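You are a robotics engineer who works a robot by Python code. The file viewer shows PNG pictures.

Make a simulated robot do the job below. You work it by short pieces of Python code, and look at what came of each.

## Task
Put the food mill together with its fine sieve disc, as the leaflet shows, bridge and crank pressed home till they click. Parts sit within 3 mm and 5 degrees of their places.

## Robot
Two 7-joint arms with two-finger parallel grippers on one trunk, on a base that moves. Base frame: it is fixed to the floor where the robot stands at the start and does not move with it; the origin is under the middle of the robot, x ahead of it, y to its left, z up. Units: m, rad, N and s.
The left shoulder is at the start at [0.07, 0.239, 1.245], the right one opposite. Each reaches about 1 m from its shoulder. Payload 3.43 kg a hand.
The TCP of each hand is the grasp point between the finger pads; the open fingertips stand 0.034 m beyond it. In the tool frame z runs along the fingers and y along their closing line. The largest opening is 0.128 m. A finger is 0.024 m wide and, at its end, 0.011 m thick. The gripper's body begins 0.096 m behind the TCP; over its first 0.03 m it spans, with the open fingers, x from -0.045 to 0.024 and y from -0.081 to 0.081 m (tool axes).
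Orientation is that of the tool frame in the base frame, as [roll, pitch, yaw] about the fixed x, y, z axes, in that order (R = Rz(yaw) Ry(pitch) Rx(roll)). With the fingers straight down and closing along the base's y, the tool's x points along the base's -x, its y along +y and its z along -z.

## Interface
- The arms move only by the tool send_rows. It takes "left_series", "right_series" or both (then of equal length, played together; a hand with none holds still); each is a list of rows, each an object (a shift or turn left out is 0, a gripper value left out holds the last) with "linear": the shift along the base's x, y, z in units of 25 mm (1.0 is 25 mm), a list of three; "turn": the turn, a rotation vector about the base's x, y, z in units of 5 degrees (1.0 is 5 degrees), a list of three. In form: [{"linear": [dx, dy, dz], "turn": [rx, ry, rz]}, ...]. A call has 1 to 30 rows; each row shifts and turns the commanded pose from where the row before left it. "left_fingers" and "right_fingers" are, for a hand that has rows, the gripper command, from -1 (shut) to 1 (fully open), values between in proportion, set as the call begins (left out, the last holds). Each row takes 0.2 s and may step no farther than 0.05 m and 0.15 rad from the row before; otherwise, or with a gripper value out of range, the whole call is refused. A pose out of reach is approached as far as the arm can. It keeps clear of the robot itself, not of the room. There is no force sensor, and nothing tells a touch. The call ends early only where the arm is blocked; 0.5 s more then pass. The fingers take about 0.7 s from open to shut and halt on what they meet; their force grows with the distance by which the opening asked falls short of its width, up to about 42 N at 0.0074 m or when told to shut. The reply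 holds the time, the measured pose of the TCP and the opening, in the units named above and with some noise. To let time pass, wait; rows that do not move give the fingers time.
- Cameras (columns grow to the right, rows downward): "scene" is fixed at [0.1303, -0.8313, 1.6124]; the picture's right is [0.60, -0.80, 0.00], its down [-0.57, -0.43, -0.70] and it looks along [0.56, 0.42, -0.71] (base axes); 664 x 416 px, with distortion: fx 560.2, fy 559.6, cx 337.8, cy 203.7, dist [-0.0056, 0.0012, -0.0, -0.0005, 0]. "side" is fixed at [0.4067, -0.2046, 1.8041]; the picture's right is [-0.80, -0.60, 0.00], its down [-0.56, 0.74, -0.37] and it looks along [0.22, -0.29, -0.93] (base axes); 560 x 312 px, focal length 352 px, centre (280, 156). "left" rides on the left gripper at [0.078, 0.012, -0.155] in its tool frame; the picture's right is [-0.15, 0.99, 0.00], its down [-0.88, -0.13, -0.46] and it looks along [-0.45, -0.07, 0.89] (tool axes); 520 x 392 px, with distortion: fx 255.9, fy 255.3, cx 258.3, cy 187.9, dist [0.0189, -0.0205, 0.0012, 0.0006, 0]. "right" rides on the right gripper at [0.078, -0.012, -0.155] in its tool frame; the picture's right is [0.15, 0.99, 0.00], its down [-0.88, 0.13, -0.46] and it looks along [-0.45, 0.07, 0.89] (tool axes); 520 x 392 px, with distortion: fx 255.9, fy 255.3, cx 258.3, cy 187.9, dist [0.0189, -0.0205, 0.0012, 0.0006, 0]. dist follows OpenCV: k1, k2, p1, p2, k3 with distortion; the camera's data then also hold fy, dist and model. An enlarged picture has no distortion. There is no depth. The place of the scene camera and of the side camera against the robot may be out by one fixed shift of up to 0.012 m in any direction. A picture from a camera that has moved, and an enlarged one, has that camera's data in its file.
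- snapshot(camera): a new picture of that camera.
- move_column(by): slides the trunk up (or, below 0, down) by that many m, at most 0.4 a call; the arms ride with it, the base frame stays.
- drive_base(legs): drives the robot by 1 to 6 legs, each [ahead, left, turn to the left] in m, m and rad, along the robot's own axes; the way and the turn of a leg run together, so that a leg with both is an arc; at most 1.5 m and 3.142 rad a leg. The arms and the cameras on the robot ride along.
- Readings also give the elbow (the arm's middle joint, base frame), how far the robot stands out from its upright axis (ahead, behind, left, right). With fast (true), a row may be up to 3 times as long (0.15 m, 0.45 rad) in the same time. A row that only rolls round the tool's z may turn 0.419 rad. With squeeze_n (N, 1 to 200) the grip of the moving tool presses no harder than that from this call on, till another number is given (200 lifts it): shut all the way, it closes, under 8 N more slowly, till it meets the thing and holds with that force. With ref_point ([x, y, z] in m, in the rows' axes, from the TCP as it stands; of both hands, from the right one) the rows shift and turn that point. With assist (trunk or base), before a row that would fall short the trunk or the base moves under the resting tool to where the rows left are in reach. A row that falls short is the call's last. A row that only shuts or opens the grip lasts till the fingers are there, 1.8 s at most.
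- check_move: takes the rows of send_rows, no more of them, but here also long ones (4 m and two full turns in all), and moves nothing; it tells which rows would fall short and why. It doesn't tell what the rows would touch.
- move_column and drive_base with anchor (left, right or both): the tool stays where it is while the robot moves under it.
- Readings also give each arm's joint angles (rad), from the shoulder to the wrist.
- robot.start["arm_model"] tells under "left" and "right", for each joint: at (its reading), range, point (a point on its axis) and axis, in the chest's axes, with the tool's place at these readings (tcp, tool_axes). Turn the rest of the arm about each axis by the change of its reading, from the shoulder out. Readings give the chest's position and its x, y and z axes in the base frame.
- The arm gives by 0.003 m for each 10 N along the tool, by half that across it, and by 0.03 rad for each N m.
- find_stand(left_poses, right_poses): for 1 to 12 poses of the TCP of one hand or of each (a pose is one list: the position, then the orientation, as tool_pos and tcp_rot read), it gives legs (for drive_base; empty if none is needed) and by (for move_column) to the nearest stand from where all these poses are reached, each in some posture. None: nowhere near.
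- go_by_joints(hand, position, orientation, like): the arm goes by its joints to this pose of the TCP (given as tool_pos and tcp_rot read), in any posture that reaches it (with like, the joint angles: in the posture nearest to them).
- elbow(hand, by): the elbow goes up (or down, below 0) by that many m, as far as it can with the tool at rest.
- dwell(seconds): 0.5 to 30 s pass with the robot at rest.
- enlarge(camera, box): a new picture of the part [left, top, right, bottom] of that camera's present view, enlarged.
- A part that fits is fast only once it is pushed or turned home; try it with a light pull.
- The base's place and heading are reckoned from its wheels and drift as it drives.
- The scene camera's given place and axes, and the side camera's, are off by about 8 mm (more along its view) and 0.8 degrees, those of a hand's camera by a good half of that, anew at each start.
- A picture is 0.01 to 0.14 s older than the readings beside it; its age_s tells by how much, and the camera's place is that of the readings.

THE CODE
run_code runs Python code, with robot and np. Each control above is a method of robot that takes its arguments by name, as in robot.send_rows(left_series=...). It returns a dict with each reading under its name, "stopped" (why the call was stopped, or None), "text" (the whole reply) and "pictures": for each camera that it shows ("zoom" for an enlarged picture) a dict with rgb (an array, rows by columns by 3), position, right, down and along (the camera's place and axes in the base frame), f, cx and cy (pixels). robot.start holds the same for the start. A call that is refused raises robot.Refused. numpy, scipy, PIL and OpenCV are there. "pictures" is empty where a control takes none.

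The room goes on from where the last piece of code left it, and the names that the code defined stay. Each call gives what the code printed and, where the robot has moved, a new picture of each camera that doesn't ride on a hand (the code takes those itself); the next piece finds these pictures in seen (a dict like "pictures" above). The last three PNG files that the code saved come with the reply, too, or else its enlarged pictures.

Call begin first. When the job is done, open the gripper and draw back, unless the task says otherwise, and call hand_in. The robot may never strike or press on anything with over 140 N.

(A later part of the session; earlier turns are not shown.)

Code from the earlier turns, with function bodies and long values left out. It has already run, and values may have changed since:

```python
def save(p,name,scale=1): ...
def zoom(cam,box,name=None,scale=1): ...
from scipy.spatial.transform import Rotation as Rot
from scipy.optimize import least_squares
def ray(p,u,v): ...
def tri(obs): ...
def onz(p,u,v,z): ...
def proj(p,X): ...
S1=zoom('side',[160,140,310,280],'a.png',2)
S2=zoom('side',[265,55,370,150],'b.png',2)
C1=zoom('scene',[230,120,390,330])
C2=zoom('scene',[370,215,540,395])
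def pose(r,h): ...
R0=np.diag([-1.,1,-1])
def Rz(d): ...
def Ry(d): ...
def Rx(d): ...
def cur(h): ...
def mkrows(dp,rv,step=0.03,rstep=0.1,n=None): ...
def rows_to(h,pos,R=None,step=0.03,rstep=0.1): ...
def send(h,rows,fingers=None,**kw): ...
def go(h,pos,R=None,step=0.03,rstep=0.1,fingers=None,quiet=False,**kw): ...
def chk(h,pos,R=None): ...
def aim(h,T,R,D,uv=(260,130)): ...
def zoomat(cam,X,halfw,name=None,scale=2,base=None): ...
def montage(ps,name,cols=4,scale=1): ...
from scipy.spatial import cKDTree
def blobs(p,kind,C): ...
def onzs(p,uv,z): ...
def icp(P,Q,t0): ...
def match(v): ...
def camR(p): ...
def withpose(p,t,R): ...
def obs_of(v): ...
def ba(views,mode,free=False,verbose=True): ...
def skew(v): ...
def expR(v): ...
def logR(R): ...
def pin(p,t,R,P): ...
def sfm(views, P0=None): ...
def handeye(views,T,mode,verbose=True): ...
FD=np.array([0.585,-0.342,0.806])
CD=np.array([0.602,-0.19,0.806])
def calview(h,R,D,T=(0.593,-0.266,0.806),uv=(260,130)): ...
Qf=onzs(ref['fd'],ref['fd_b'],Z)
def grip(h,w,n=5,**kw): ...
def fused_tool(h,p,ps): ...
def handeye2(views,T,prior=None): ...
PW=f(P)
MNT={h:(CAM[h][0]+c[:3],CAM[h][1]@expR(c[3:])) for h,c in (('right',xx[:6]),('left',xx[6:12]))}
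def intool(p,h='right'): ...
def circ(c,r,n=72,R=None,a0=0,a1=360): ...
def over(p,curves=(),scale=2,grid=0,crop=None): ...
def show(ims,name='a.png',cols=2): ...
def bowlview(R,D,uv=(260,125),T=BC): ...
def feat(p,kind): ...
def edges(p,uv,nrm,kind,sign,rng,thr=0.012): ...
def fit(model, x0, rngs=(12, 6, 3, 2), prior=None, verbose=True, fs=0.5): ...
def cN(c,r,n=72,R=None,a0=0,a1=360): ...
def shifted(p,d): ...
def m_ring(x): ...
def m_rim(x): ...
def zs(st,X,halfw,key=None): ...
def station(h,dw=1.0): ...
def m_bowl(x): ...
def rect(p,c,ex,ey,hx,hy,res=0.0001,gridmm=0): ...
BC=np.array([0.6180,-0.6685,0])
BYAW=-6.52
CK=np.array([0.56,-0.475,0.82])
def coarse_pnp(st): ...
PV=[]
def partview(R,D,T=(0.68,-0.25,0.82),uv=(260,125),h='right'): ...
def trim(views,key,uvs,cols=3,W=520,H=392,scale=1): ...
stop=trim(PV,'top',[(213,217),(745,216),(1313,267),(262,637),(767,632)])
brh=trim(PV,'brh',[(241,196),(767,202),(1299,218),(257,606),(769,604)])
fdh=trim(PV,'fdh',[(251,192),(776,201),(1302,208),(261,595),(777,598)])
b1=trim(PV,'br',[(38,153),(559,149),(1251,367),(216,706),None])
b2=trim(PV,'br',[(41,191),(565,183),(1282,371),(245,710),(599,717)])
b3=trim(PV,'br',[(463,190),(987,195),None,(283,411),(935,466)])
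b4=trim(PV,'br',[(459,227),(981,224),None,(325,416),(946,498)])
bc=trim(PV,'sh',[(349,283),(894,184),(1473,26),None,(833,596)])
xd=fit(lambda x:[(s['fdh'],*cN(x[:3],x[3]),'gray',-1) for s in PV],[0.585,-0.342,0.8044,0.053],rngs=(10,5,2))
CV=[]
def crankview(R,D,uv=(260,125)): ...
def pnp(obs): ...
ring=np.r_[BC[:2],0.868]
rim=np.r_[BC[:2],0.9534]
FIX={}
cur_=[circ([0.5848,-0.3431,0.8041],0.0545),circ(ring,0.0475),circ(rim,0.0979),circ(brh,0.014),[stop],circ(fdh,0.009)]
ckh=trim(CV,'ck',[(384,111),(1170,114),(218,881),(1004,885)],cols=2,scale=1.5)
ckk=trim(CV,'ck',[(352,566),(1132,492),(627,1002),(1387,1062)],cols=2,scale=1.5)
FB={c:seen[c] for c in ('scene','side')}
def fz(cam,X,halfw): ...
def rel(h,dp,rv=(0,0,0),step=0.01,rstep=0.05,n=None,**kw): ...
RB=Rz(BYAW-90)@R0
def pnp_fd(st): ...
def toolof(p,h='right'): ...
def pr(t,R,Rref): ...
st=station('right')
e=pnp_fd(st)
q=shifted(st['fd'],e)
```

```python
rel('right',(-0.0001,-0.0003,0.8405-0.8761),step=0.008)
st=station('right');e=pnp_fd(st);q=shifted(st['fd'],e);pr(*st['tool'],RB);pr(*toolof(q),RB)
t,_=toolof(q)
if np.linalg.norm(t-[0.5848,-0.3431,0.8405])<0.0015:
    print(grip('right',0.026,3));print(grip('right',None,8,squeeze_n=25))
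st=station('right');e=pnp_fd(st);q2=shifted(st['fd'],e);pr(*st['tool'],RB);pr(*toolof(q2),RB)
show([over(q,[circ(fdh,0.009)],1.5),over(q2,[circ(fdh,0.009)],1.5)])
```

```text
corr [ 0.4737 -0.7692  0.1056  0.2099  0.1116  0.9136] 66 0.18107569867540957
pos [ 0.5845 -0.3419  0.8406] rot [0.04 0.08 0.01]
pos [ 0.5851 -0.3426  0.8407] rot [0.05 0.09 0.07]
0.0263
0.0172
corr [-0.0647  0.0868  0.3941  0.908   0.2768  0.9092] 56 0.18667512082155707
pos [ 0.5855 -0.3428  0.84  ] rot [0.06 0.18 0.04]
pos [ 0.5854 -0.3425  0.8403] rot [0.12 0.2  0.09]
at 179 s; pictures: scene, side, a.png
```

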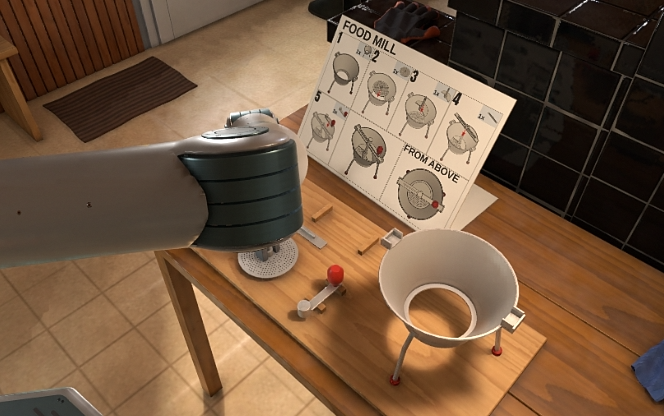

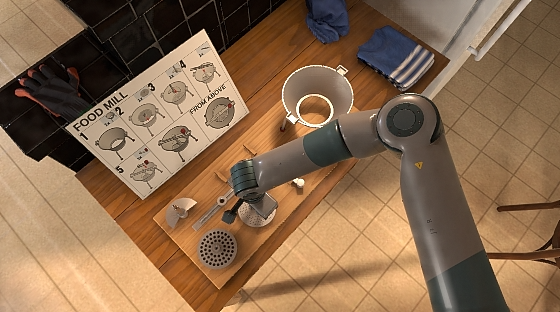

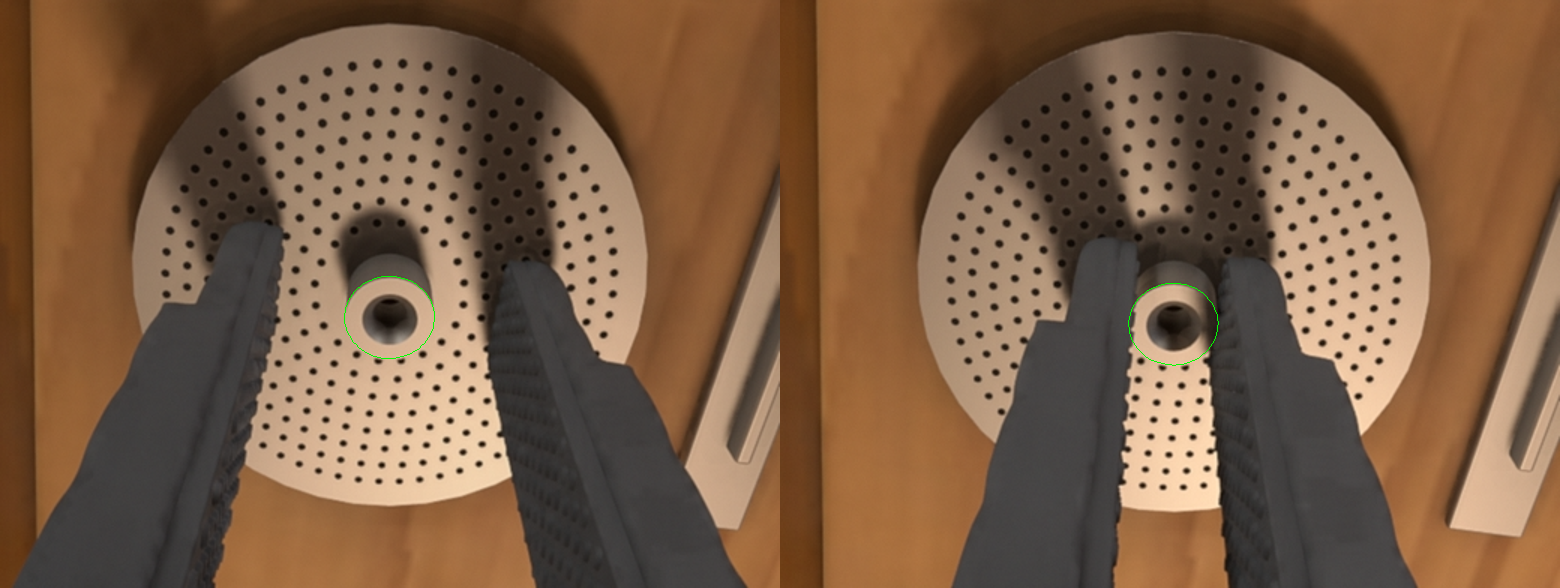

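```python
rel('right',(0,0,0.02),step=0.005);rel('right',(0,0,0.18),step=0.02)
DC=np.array([0.5848,-0.3431,0.8044]);QD=PW[:len(Qf)];QD=QD[np.abs(QD[:,2]-0.8044)<0.0003]-DC
def disc_pose(p,c0,R0_):
    # pose of the fine disc from its holes in picture p (world frame of p)
    b=blobs(p,'fd',c0);x=np.zeros(6)
    for tol in (8,4,2):
        uv=proj(p,c0+x[:3]+QD@(expR(x[3:])@R0_).T);d,j=cKDTree(b).query(uv);ok=d<tol
        s=least_squares(lambda x:(proj(p,c0+x[:3]+QD[ok]@(expR(x[3:])@R0_).T)-b[j[ok]]).ravel(),x,loss='cauchy',f_scale=0.3,x_scale=0.001);x=s.x
    print('disc n',ok.sum(),np.median(abs(s.fun)));return c0+x[:3],expR(x[3:])@R0_
st=station('right');t,R=st['tool'];c0=t+[-0.0004,-0.0005,-0.036];p=zs(st,c0,0.062);c,Rd=disc_pose(p,c0,np.eye(3))
print('offset',c-t,'tilt',np.degrees(logR(Rd)),st['w']);DIH=(R.T@(c-t),R.T@Rd)
go('right',(BC[0],BC[1],1.04),RB,step=0.025)
def bowl_corr(st,use_ring=True,key='all'):
    p=zs(st,rim,0.105,key);feat(p,'gray');feat(p,'lum')
    def m(e):
        a=shifted(p,e);o=[(a,*cN(rim,0.0979,144),'gray',-1)]
        if use_ring:o+=[(a,*cN(ring,0.0475),'gray',1),(a,*cN(ring,0.0551),'lum',-1)]
        return o
    e=fit(m,np.zeros(6),rngs=(6,4,2),prior=lambda e:e/np.array([.0015]*3+[.002]*3));print('bowl corr',e*1000);return e
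st=station('right');e=bowl_corr(st,False);q=shifted(st['all'],e);pr(*st['tool'],RB);pr(*toolof(q),RB)
show([over(q,[circ(rim,0.0979),circ(ring,0.055)],1.5),over(fz('scene',rim,0.1),[circ(rim,0.0979)],1.2)])
```

```text
disc n 55 0.026512261743832255
offset [-0.0007 -0.0007 -0.0359] tilt [-0.1505  0.1187 -0.009 ] 0.0172
right [ 0.6173 -0.6684  1.0414] err mm [-0.7  0.1  1.4] rot err [ 0.03 -0.21 -0.11] w 0.0172
n 108 median|r| 0.158 inl 0.96
bowl corr [ 0.568  -2.2585  1.5167 10.0117  0.3531  0.0501]
pos [ 0.6174 -0.6682  1.0406] rot [-0.05 -0.27 -0.18]
pos [ 0.618  -0.6689  1.0414] rot [ 0.53 -0.25 -0.18]
at 189 s; pictures: scene, side, a.png
```

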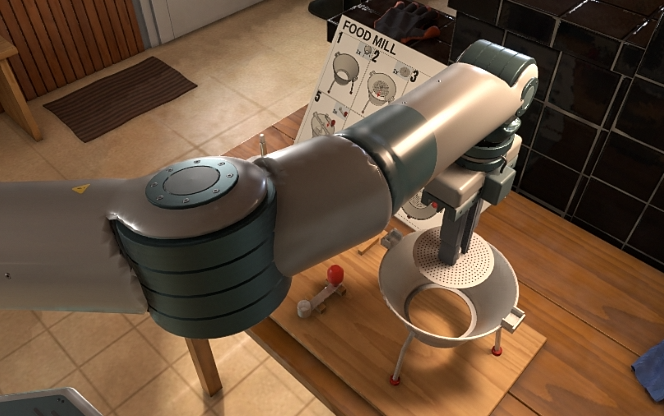

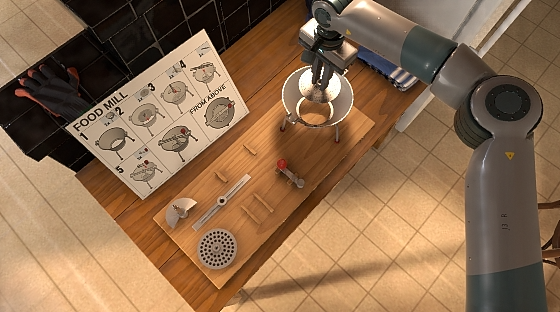

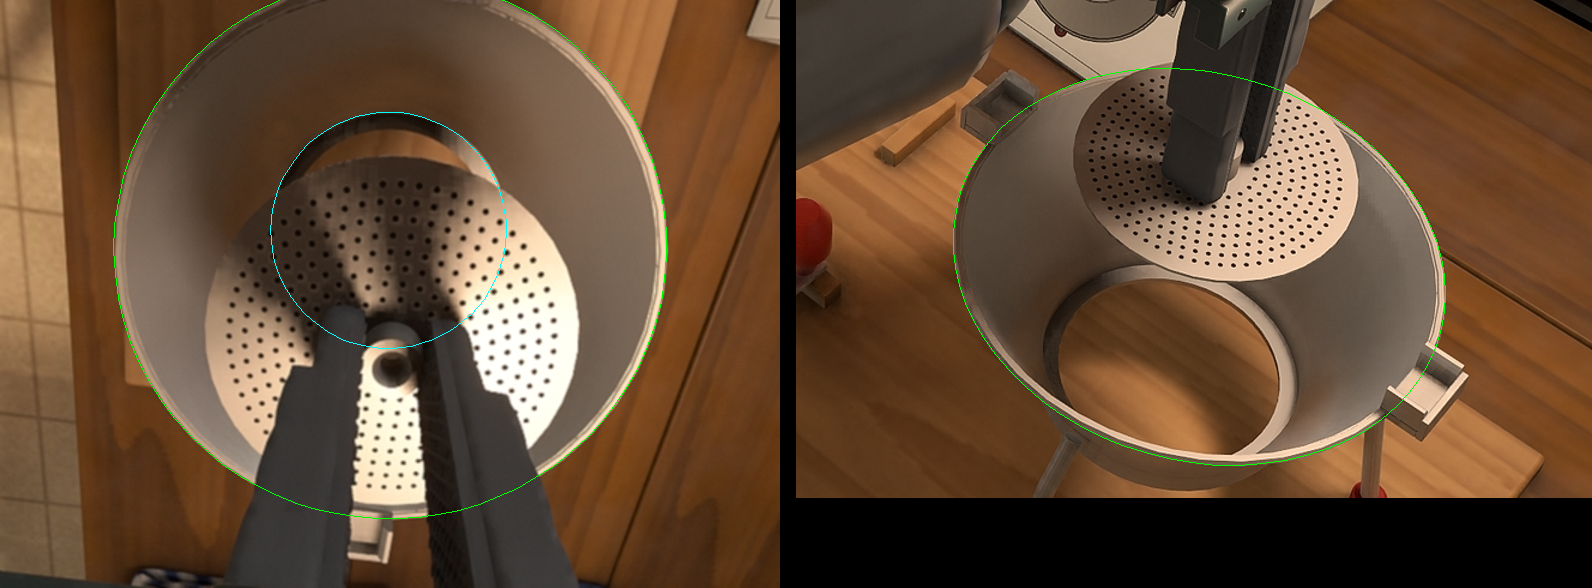

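```python
def disc_world(ps,c0,R0_):
    B=[blobs(p,'fd',c0) for p in ps];x=np.zeros(6)
    for tol in (7,4,2):
        M=[]
        for p,b in zip(ps,B):
            if len(b)<10: continue
            uv=proj(p,c0+x[:3]+QD@(expR(x[3:])@R0_).T);d,j=cKDTree(b).query(uv);ok=d<tol;M.append((p,b[j[ok]],ok))
        s=least_squares(lambda x:np.concatenate([(proj(p,c0+x[:3]+QD[ok]@(expR(x[3:])@R0_).T)-b).ravel() for p,b,ok in M]),x,loss='cauchy',f_scale=0.3,x_scale=0.001);x=s.x
    print('n',[m[2].sum() for m in M],np.median(abs(s.fun)));return c0+x[:3],expR(x[3:])@R0_
rel('right',(0.0006,0.0005,0.921-1.041),step=0.012)
def disc_check():
    st=station('right');t,R=st['tool'];c0=t+R@DIH[0];Rd=R@DIH[1];print('from arm',c0,np.degrees(logR(Rd)))
    a=fz('scene',c0,0.055);b=fz('side',c0,0.06);h=zs(st,c0,0.07)
    for ps in ([a],[b],[a,b]):
        try:
            c,Rr=disc_world(ps,c0,Rd);print(c,np.degrees(logR(Rr)))
        except Exception as ex_: print('fail',ex_)
    cv=[circ(c0,0.0545,R=Rd),circ(ring,0.0551)]
    show([over(a,cv,1.2),over(b,cv,1.2),over(h,cv,1.2)])
disc_check()
```

```text
from arm [ 0.6172 -0.668   0.8865] [-0.1407 -0.4988 -0.2997]
n [np.int64(64)] 0.021619579313345128
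[ 0.6188 -0.6673  0.8858] [-0.2631  0.1746 -0.3207]
n [np.int64(58)] 0.04786891198368437
[ 0.6174 -0.6682  0.8859] [ 0.0377 -0.4006 -0.1907]
n [np.int64(0), np.int64(58)] 0.04786879292983315
[ 0.6174 -0.6682  0.8859] [ 0.0377 -0.4006 -0.1907]
at 192 s; pictures: scene, side, a.png
```

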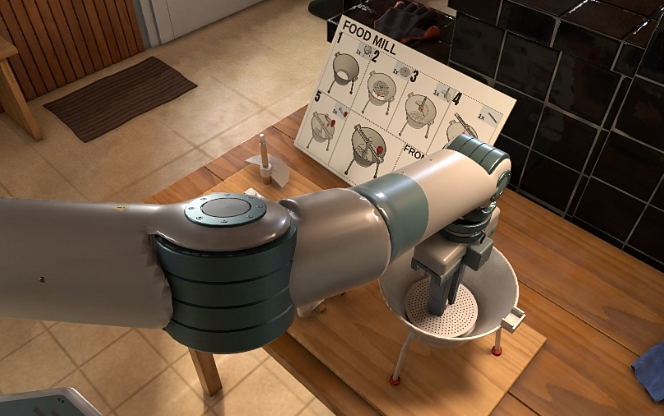

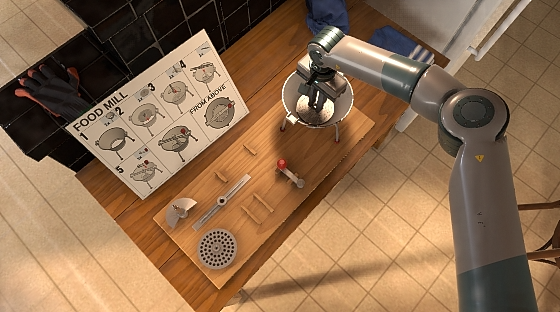

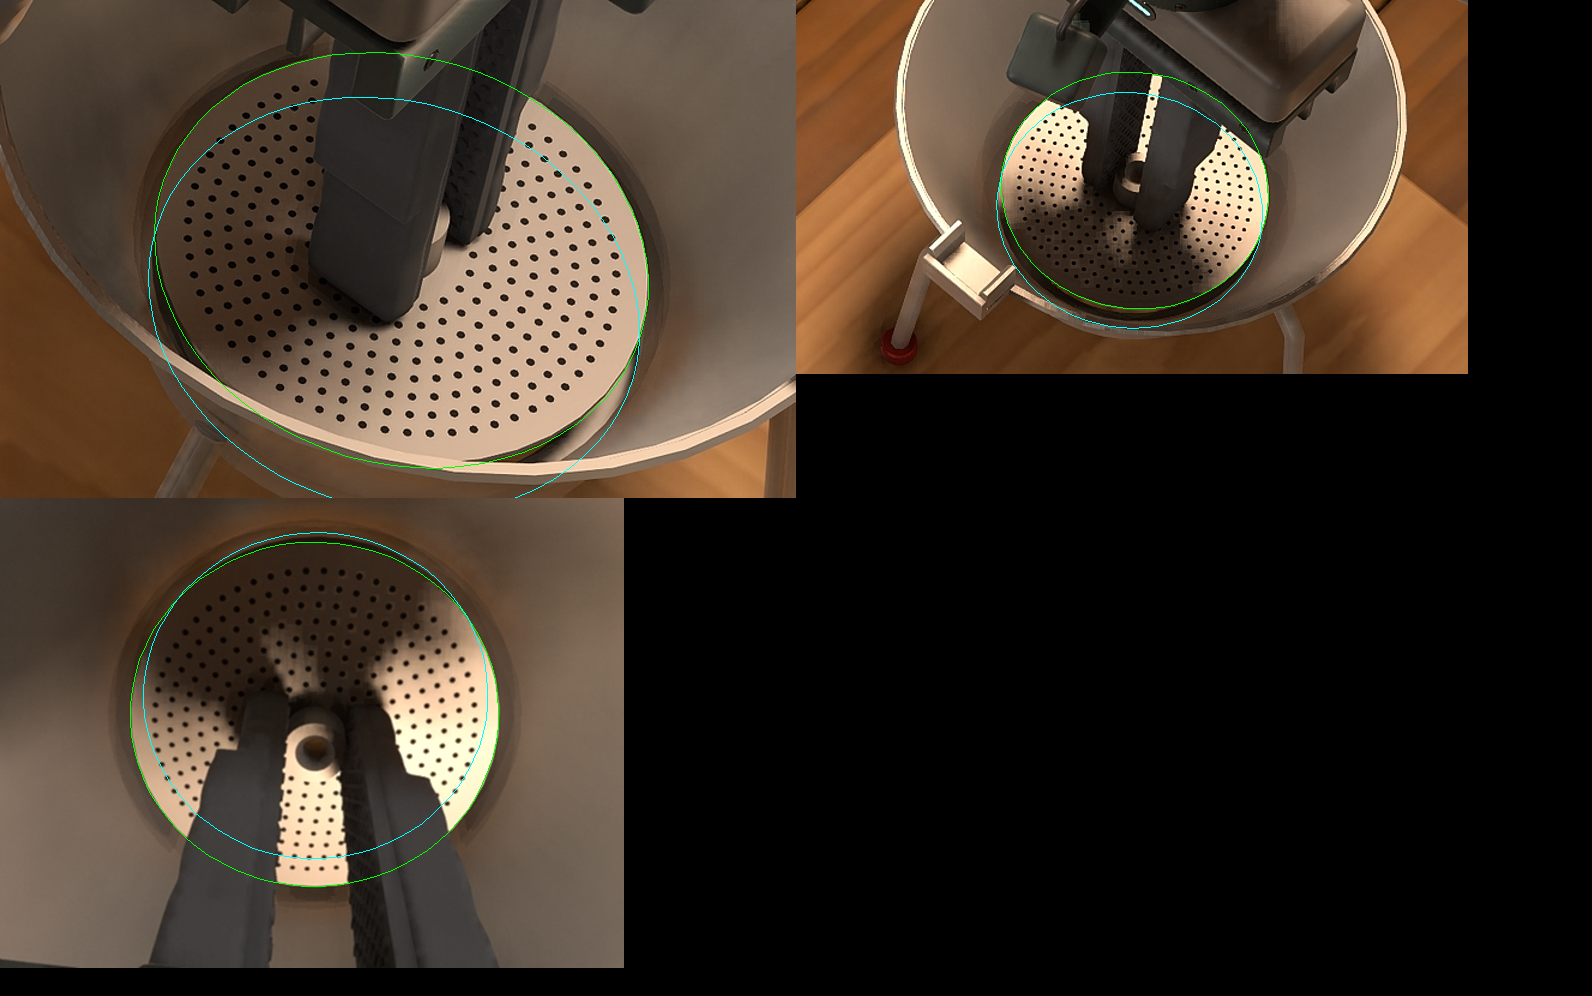

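```python
rel('right',(0.0003,-0.0005,-0.010),rv=np.radians([0.1,0.3,0]),step=0.004)
rel('right',(0,0,-0.0055),step=0.002)
disc_check()
```

```text
from arm [ 0.6184 -0.6678  0.8706] [-0.1824 -0.5204 -0.2852]
n [np.int64(60)] 0.01931387766860837
[ 0.6194 -0.6668  0.8701] [-0.2976  0.2017 -0.3305]
n [np.int64(57)] 0.0418144867037995
[ 0.6181 -0.6675  0.8705] [ 0.0222 -0.3971 -0.1797]
n [np.int64(0), np.int64(57)] 0.041814486854946153
[ 0.6181 -0.6675  0.8705] [ 0.0222 -0.3971 -0.1797]
at 195 s; pictures: scene, side, a.png
```

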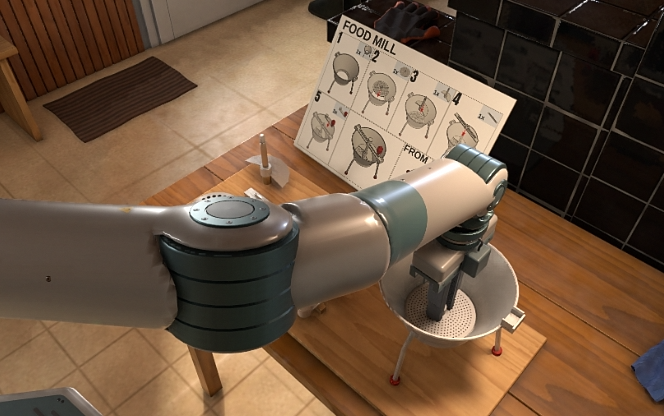

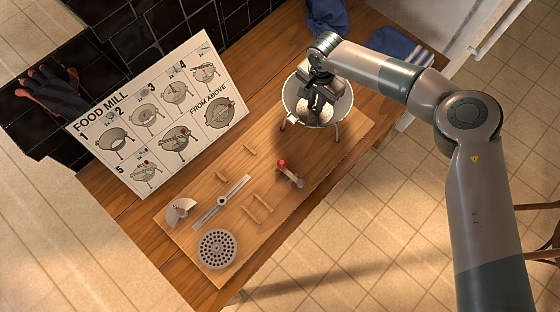

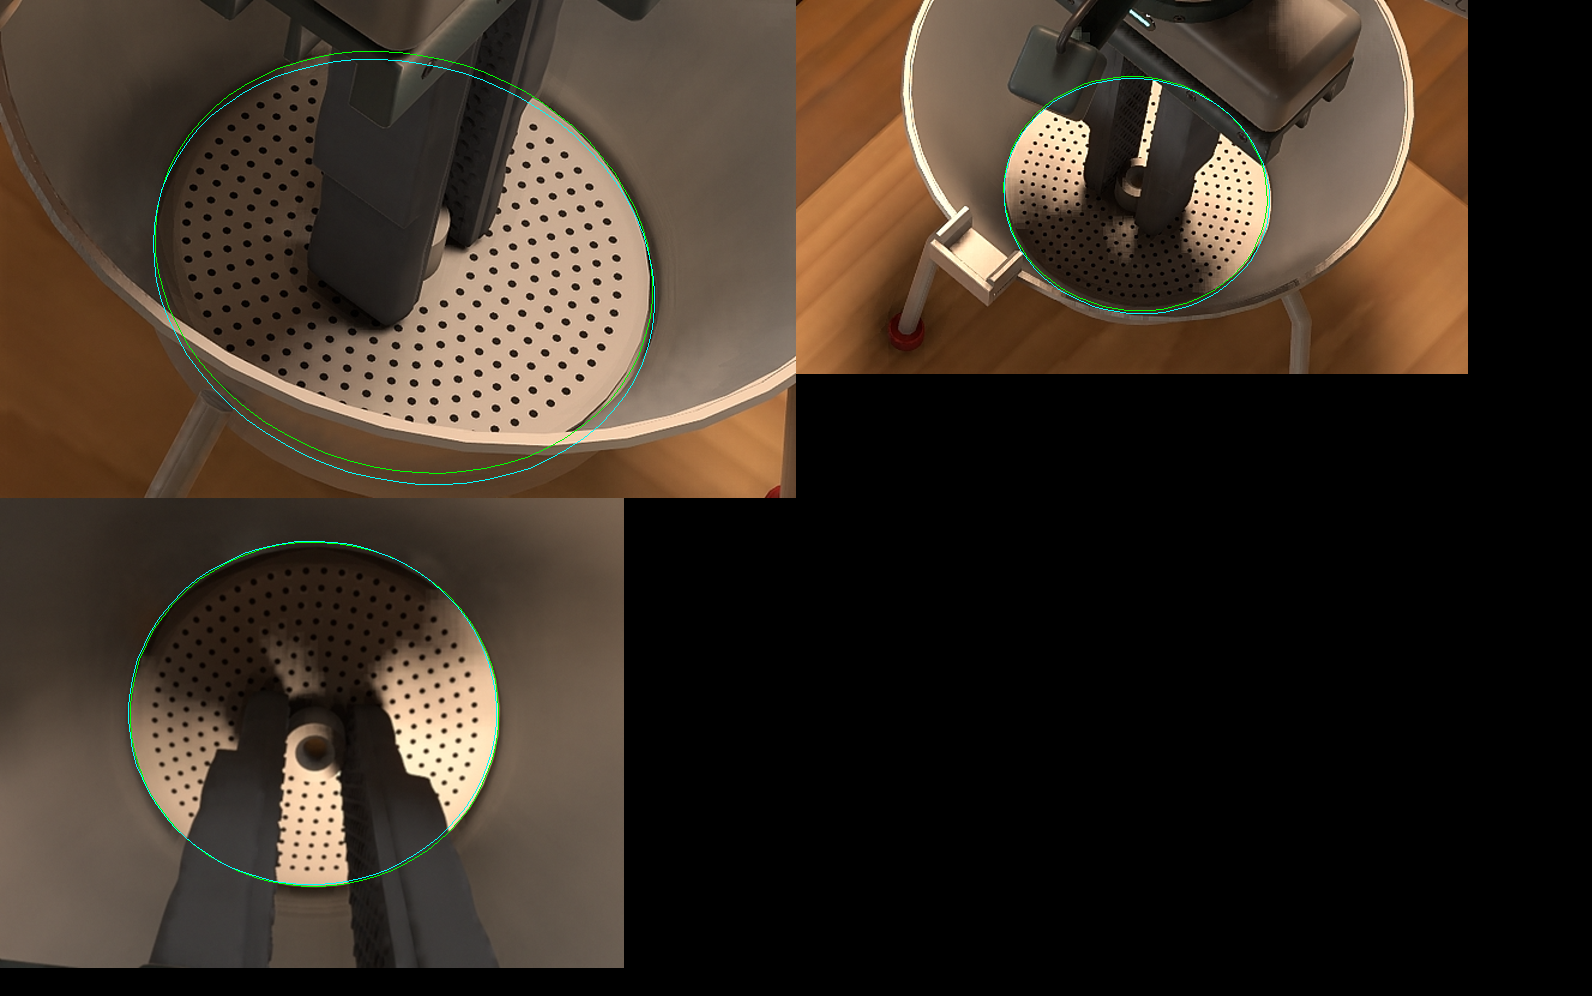

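```python
rel('right',(-0.0002,-0.0007,-0.0015),n=2)
disc_check()
```

```text
from arm [ 0.6173 -0.6687  0.8698] [-0.1433 -0.4746 -0.3918]
n [np.int64(59)] 0.018399950744864668
[ 0.6192 -0.6675  0.8694] [-0.2406  0.2543 -0.3366]
n [np.int64(57)] 0.04511483069664024
[ 0.6179 -0.6683  0.8698] [ 0.0182 -0.3838 -0.1759]
n [np.int64(59), np.int64(57)] 0.19848890902889593
[ 0.6179 -0.6679  0.8714] [-0.2768  0.5317 -0.2482]
at 197 s; pictures: scene, side, a.png
```

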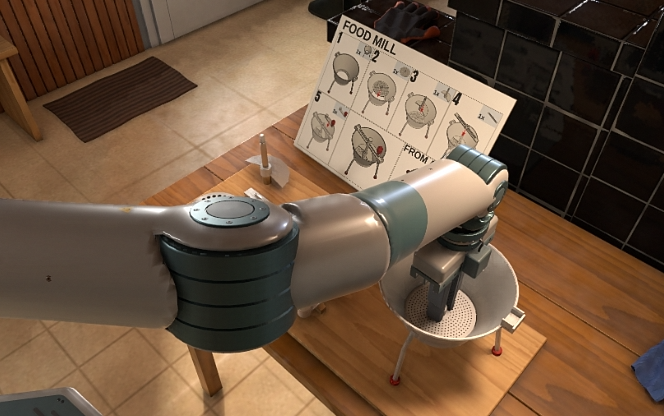

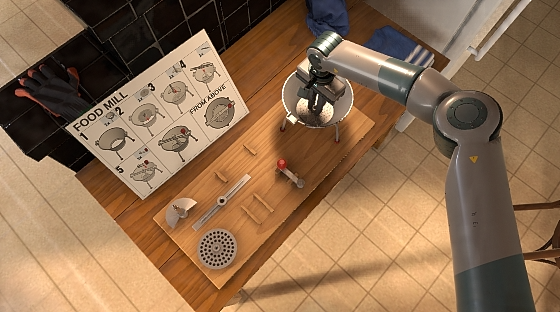

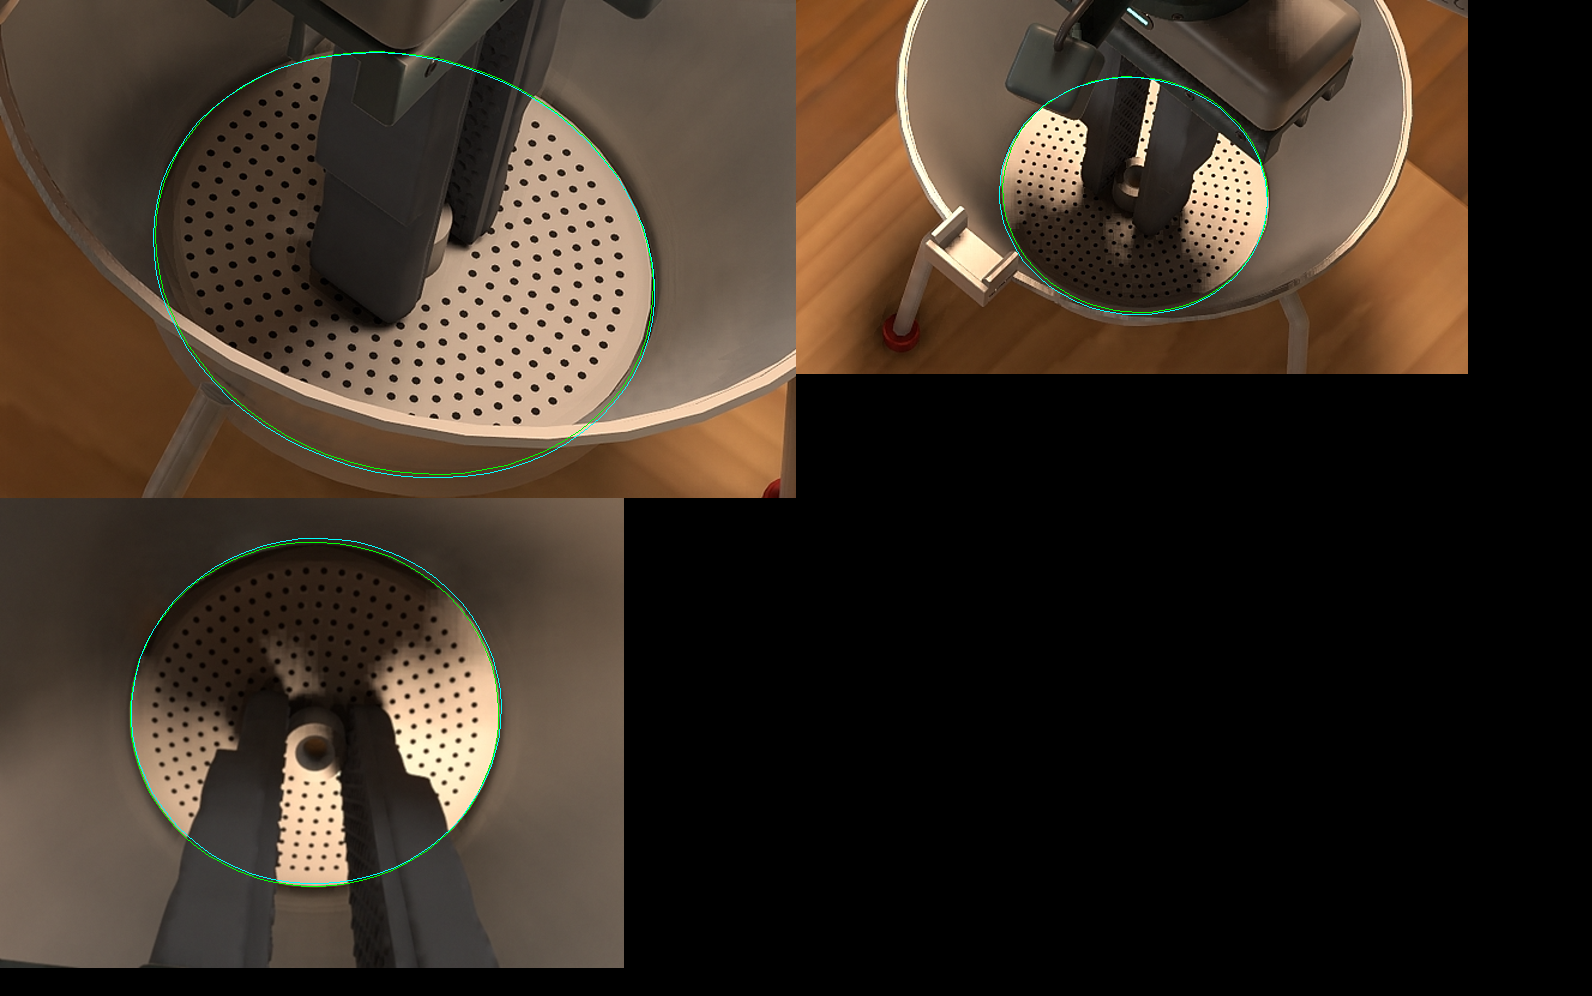

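```python
print(grip('right',0.04,5))
rel('right',(0,0,0.03),step=0.01)
DM=[]
def dm():
    st=station('right');c0=np.array([0.6179,-0.6683,0.8695]);p=zs(st,c0,0.062);c,Rd=disc_pose(p,c0,Rz(-0.25));print(c,np.degrees(logR(Rd)));DM.append((c,Rd,p));return st
dm();rel('right',(0,0,0.07),step=0.02);grip('right',0.11);dm()
go('right',(0.62,-0.66,1.05),Rz(-140)@R0);dm()
go('right',(0.62,-0.66,1.05),Rz(-50)@R0);dm()
go('right',(0.60,-0.66,1.06),Rz(-20)@R0);dm()
print(np.mean([d[0] for d in DM],0),np.degrees(Rot.from_matrix([d[1] for d in DM]).mean().as_rotvec()))
show([over(d[2],[circ(ring,0.0551)],1.4) for d in DM[1:]],'a.png',2)
```

```text
0.0404
disc n 71 0.03523903010677287
[ 0.6176 -0.668   0.8686] [-0.1116  0.0448 -0.3996]
disc n 82 0.02199268164788748
[ 0.6168 -0.6682  0.8695] [-0.1618  0.0081 -0.4168]
right [ 0.6209 -0.6596  1.0502] err mm [0.9 0.4 0.2] rot err [ 0.15 -0.32 -0.12] w 0.11
disc n 82 0.021986662215198294
[ 0.6183 -0.6689  0.8696] [-0.1777  0.0565 -0.4451]
right [ 0.6186 -0.6601  1.0484] err mm [-1.4 -0.1 -1.6] rot err [ 0.17 -0.2   0.  ] w 0.11
disc n 82 0.018864485550025734
[ 0.6184 -0.6685  0.8688] [-0.0995 -0.0974 -0.3536]
right [ 0.6001 -0.66    1.0613] err mm [0.1 0.  1.3] rot err [ 0.07 -0.08  0.26] w 0.11
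disc n 82 0.018573283516296613
[ 0.6178 -0.6691  0.8699] [-0.0481 -0.0403 -0.3893]
[ 0.6178 -0.6685  0.8693] [-0.1197 -0.0057 -0.4009]
at 215 s; pictures: scene, side, a.png
```

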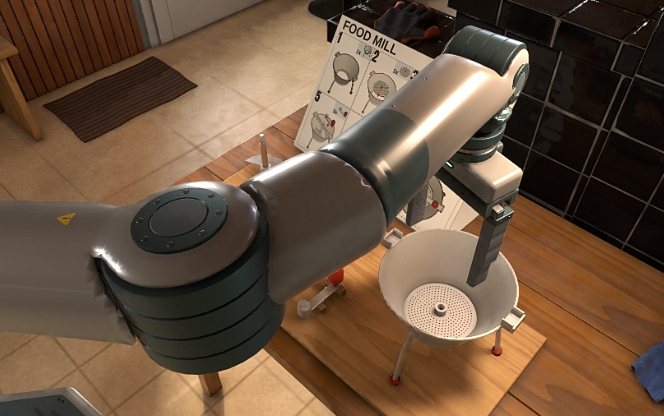

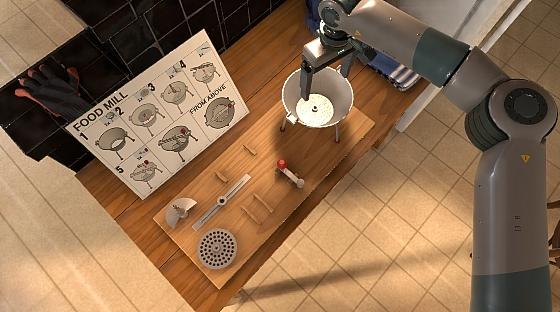

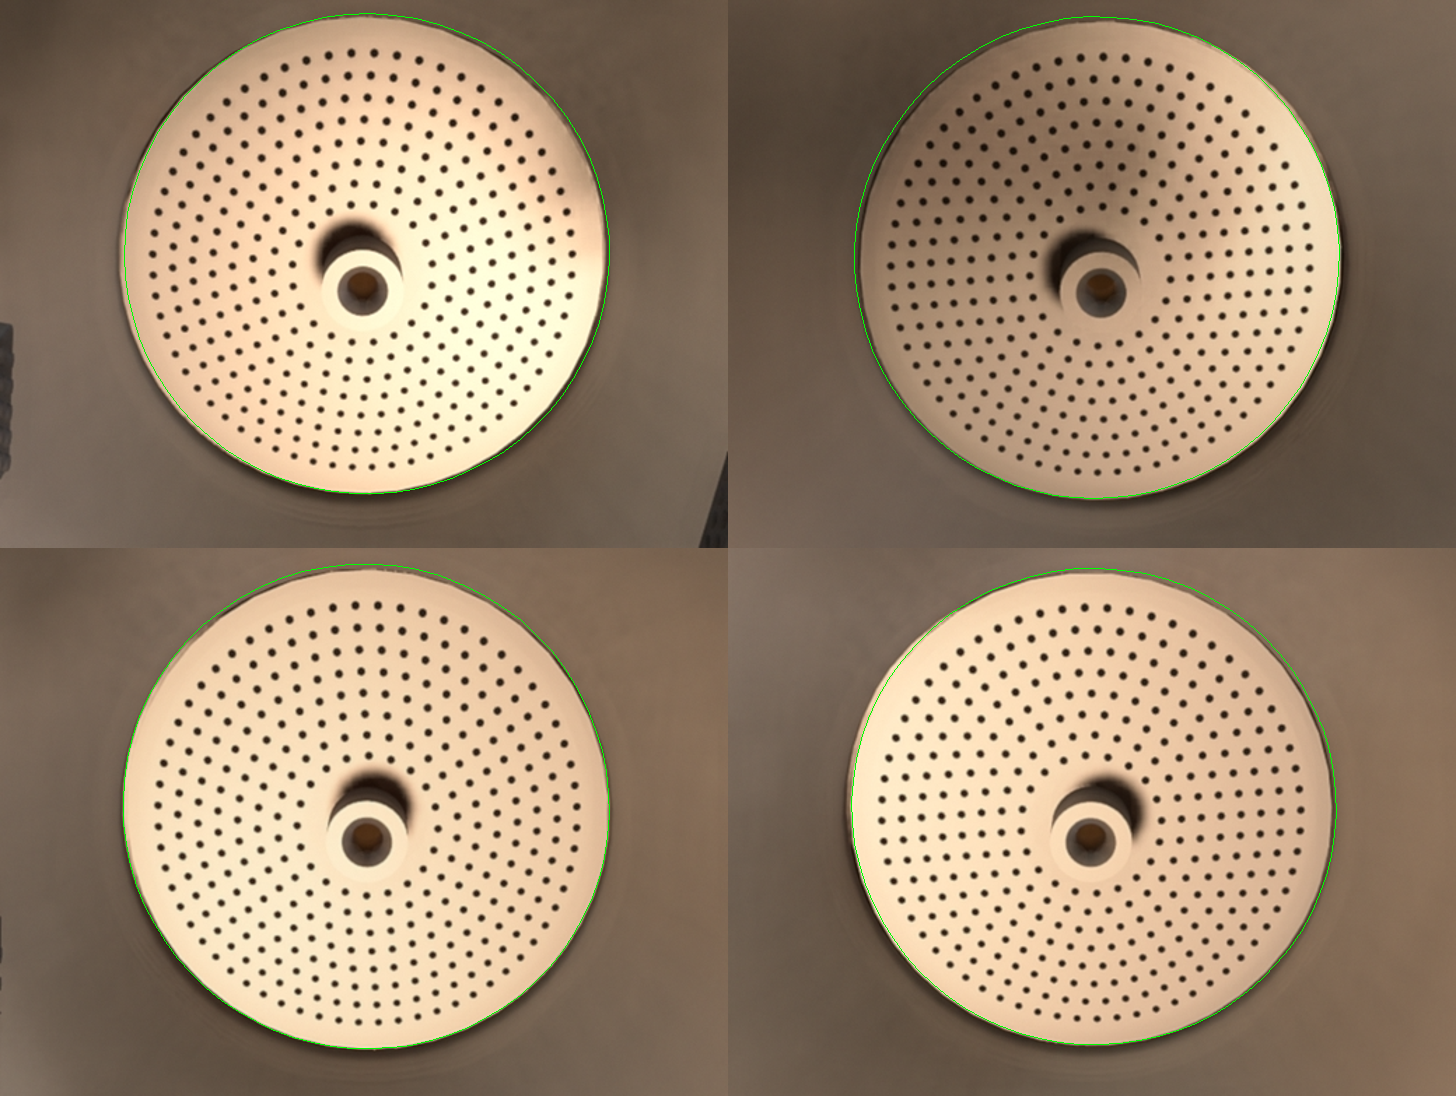

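```python
DCM=np.array([0.6178,-0.6685,0.8693]);DRM=expR(np.radians([-0.1,0,-0.40]));QM=DCM+QD@DRM.T
QC=PW[len(Qf):];QC=QC[np.abs(QC[:,2]-0.8044)<0.0005]
def rawz(cam,X,hw): return zoomat(cam,X,hw,base=shifted(FB[cam],FIX[cam]))
go('right',(0.58,-0.62,1.08),RB)
D_sc=rawz('scene',DCM,0.055);D_sd=rawz('side',DCM,0.06);K_sd=rawz('side',CD,0.06)
go('right',(0.7364,-0.2046,1.02),RB)
D_sd2=rawz('side',DCM,0.06);K_sc=rawz('scene',CD,0.055)
def matched(p,e,Q,kind,C,tol=5):
    q=shifted(p,e);b=blobs(q,kind,C)
    if len(b)<10: return None
    uv=proj(q,Q);best=None
    for dx in np.arange(-8,8.1,1):
        for dy in np.arange(-8,8.1,1):
            d,j=cKDTree(b).query(uv+[dx,dy]);sc_=np.minimum(d,3).sum()
            if best is None or sc_<best[0]:best=(sc_,d,j)
    _,d,j=best;ok=d<2.5;print(kind,ok.sum(),len(Q));return (p,Q[ok],b[j[ok]])
for cam,L in (('scene',[(D_sc,QM,'fd',DCM),(K_sc,QC,'cd',CD),(C1,QD+DC,'fd',FD)]),('side',[(D_sd,QM,'fd',DCM),(D_sd2,QM,'fd',DCM),(K_sd,QC,'cd',CD),(S1,QD+DC,'fd',FD)])):
    M=[m for m in (matched(p,FIX[cam],Q,k,C) for p,Q,k,C in L) if m is not None and len(m[1])>10]
    s=least_squares(lambda e:np.concatenate([(proj(shifted(p,e),Q)-b).ravel() for p,Q,b in M]),FIX[cam],loss='cauchy',f_scale=0.3,x_scale=0.001)
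    print(cam,FIX[cam]*1000,s.x*1000,[np.round(np.median(np.abs(proj(shifted(p,s.x),Q)-b)),2) for p,Q,b in M]);FIX[cam+'2']=s.x
show([over(p,[],1) for p in (D_sc,K_sc,D_sd,D_sd2,K_sd)],'a.png',3)
```

```text
right [ 0.5814 -0.6192  1.0788] err mm [ 1.4  0.8 -1.2] rot err [-0.3   0.36 -0.34] w 0.11
right [ 0.7359 -0.2049  1.0211] err mm [-0.5 -0.3  1.1] rot err [0.07 0.08 0.06] w 0.11
fd 77 82
cd 54 55
fd 29 82
scene [ 13.8851   5.6564 -18.3644  -6.3825   5.7068  -8.9222] [  4.3778   1.8328 -24.1137  -2.6681  -5.6379  -8.2483] [np.float64(0.06), np.float64(0.06), np.float64(0.23)]
fd 82 82
fd 45 82
cd 55 55
fd 56 82
side [-9.3818 -0.9617 -9.9649  8.7077  5.3911  2.7925] [ -9.0666   2.2856 -11.7213   5.6364   4.5858   0.3151] [np.float64(0.05), np.float64(0.05), np.float64(0.03), np.float64(2.85)]
at 223 s; pictures: scene, side, a.png
```

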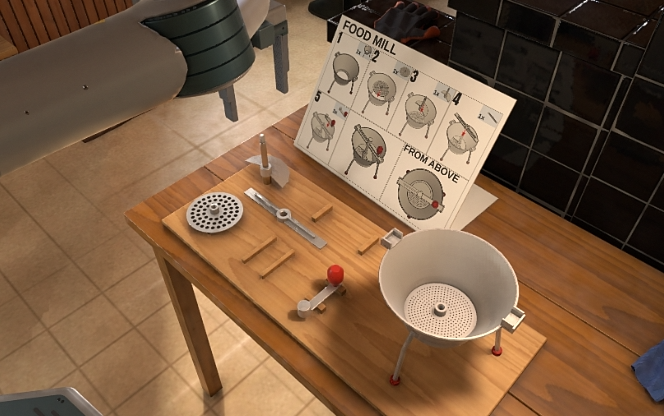

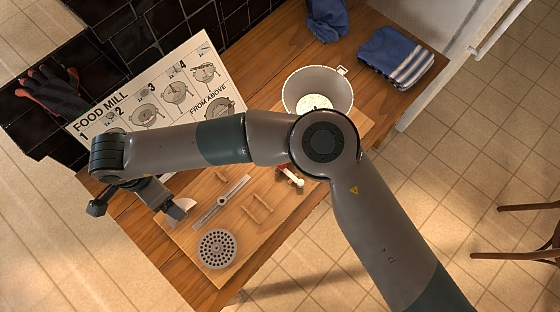

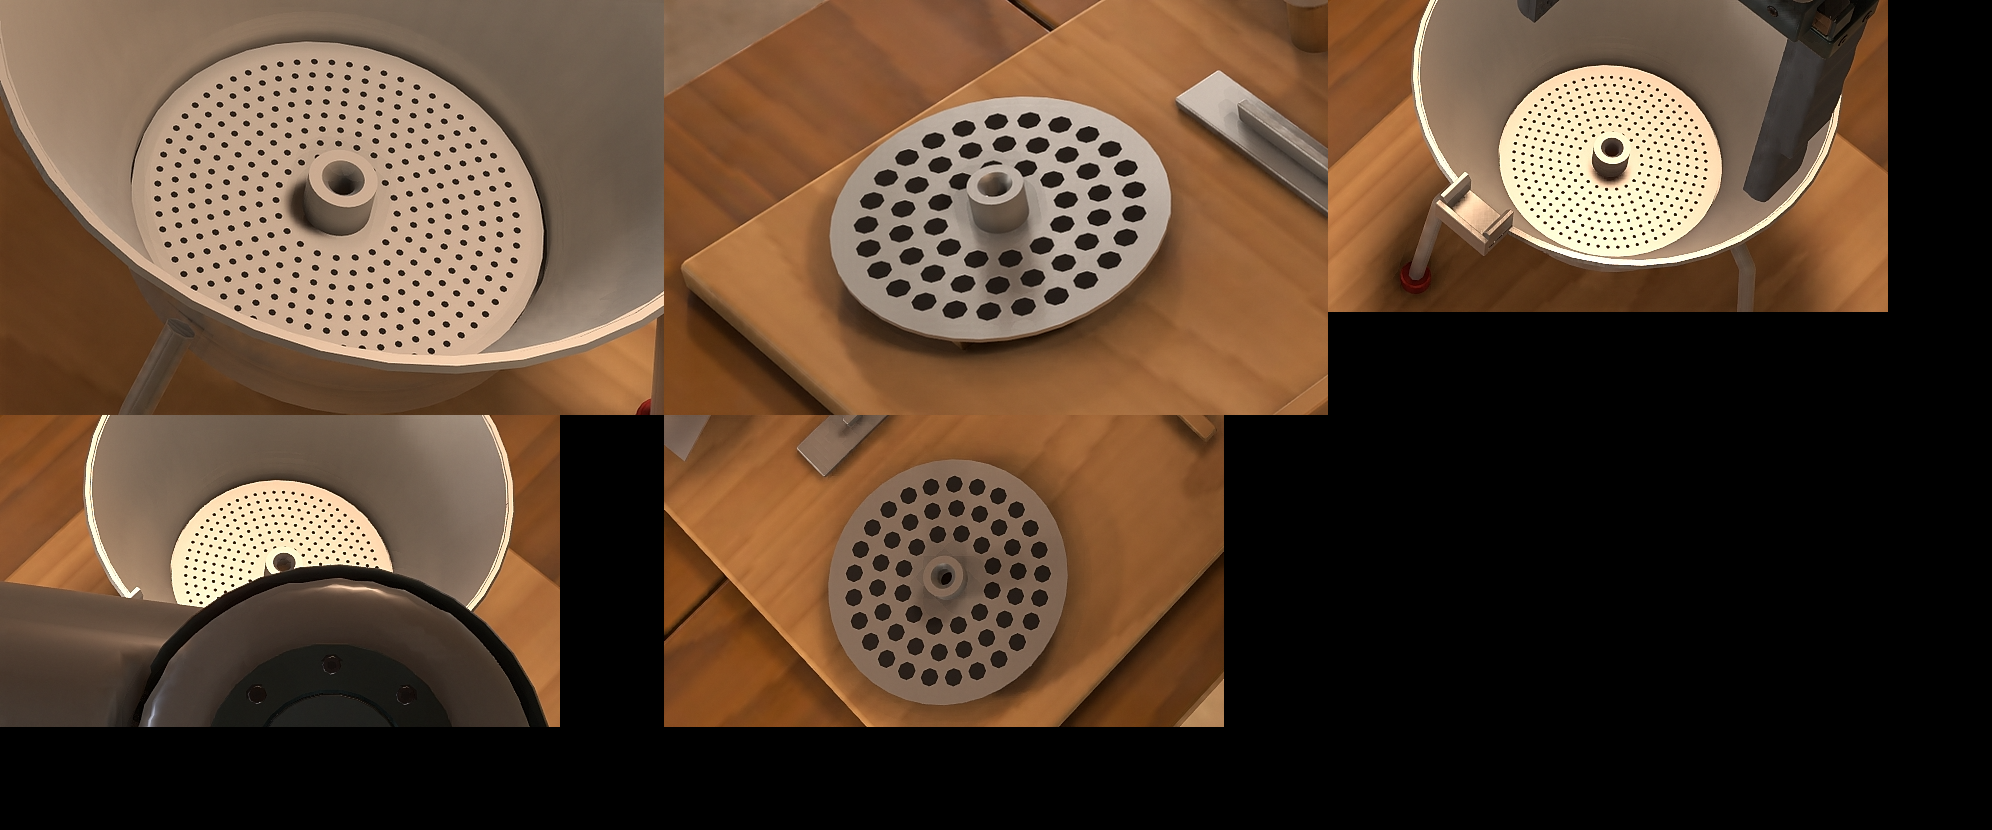

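```python
FIX['scene']=FIX['scene2'];FIX['side']=FIX['side2']
grip('right',0.04)
SAX=np.array([0.7364,-0.2046])
go('right',(*SAX,0.965),RB,step=0.015)
st=station('right');coarse_pnp(st);p=zs(st,[*SAX,0.87],0.06);p=shifted(p,st.get('corr',np.zeros(6)));pr(*st['tool'],RB);pr(*toolof(p),RB)
def sq(c,a,yaw): return np.array(c)+np.array([[1,1,0],[-1,1,0],[-1,-1,0],[1,-1,0],[1,1,0]])*a/2@Rz(yaw).T
cv=[circ([*SAX,0.8337],0.011),circ([*SAX,0.8984],0.006),sq([*SAX,0.9154],0.0058,-6.5),circ([*SAX,0.8174],0.011)]
show([over(p,cv,1.6),over(fz('scene',[*SAX,0.87],0.05),cv,1.5)])
```

```text
right [ 0.7358 -0.2047  0.9654] err mm [-0.6 -0.1  0.4] rot err [-0.24 -0.06  0.  ] w 0.0406
corr [ 0.3767 -0.5913 -0.5691  0.5636  0.5062  0.3213] 41
pos [ 0.7359 -0.2046  0.9651] rot [-0.22 -0.01  0.02]
pos [ 0.7363 -0.2052  0.9645] rot [-0.18  0.01  0.04]
at 229 s; pictures: scene, side, a.png
```

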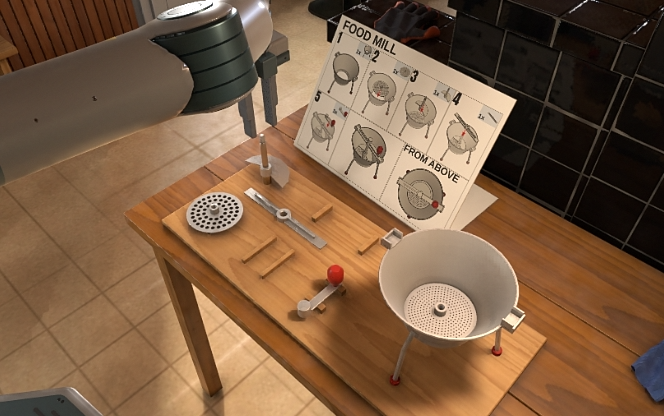

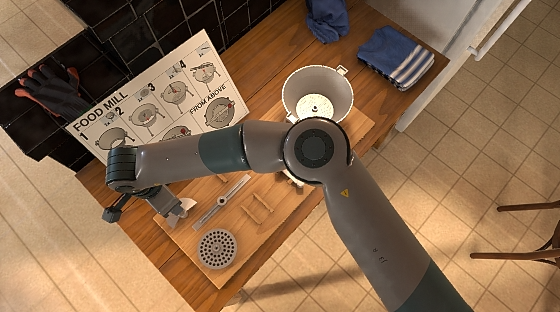

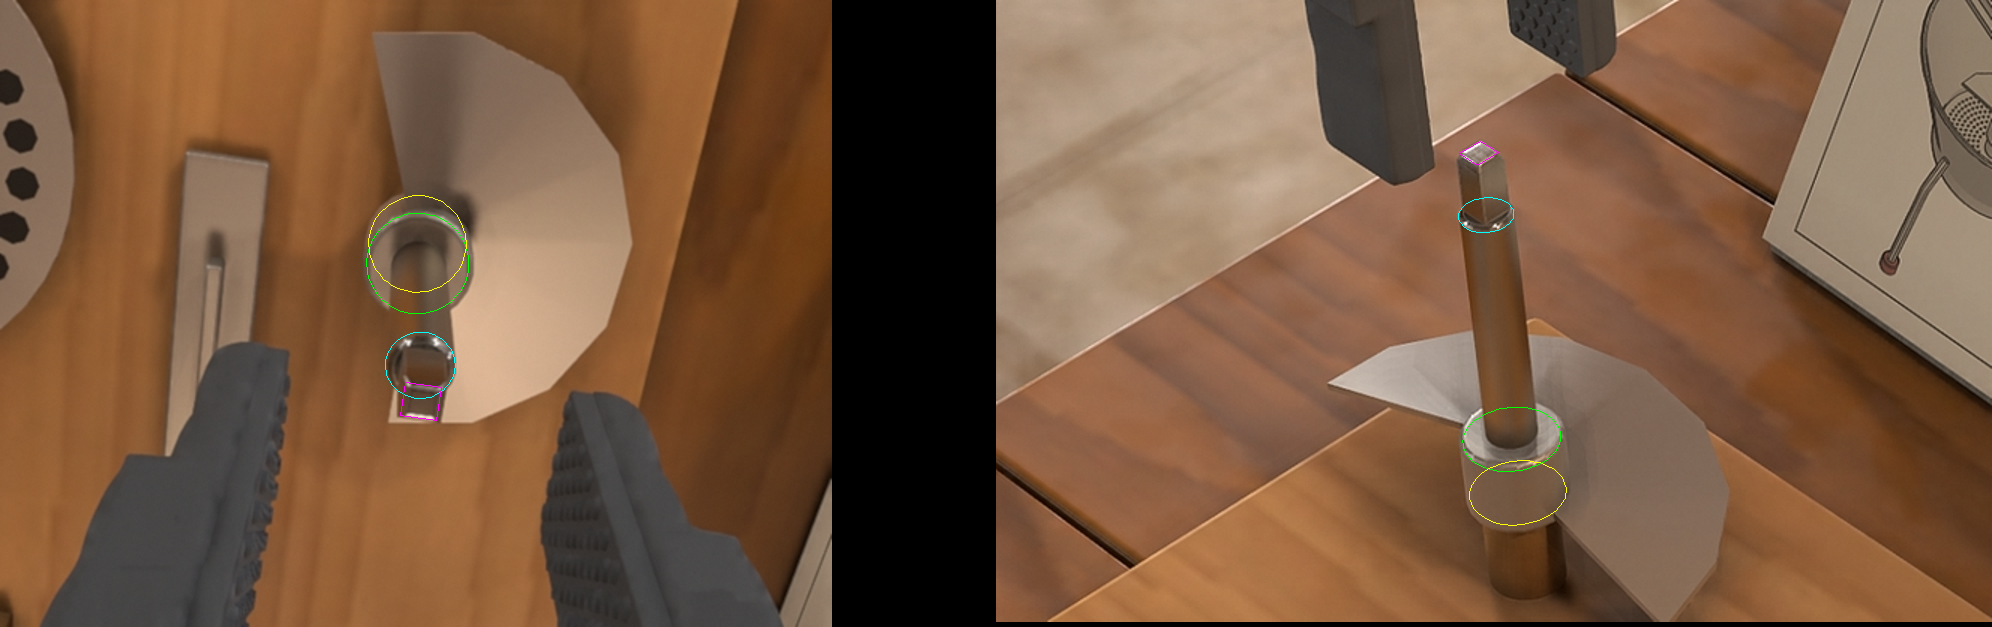

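```python
rel('right',(0.0001,0.0005,0.903-0.9647),rv=np.radians([0.2,0,0]),step=0.012)
st=station('right');coarse_pnp(st);p=zs(st,[*SAX,0.86],0.06);p=shifted(p,st.get('corr',np.zeros(6)));pr(*st['tool'],RB);pr(*toolof(p),RB)
t,_=toolof(p)
if np.linalg.norm(t[:2]-SAX)<0.0015:
    print(grip('right',0.02,3));print(grip('right',None,8,squeeze_n=30))
    st=station('right');coarse_pnp(st);p2=zs(st,[*SAX,0.86],0.06);p2=shifted(p2,st.get('corr',np.zeros(6)));pr(*st['tool'],RB);pr(*toolof(p2),RB);TG=toolof(p2)
    show([over(p2,cv,1.6),over(fz('scene',[*SAX,0.86],0.05),cv,1.5)])
```

```text
corr [0.6068 0.3094 0.1202 0.8422 0.7215 1.5984] 37
pos [ 0.7353 -0.2046  0.9027] rot [-0.23 -0.05 -0.04]
pos [ 0.7359 -0.2041  0.9027] rot [-0.18 -0.    0.05]
0.0201
0.0109
corr [ 0.6126 -0.3372  0.1967  0.1107  0.5023  0.9798] 35
pos [ 0.7355 -0.2041  0.9025] rot [-0.05 -0.03 -0.01]
pos [ 0.7361 -0.2045  0.9027] rot [-0.04 -0.01  0.05]
at 237 s; pictures: scene, side, a.png
```

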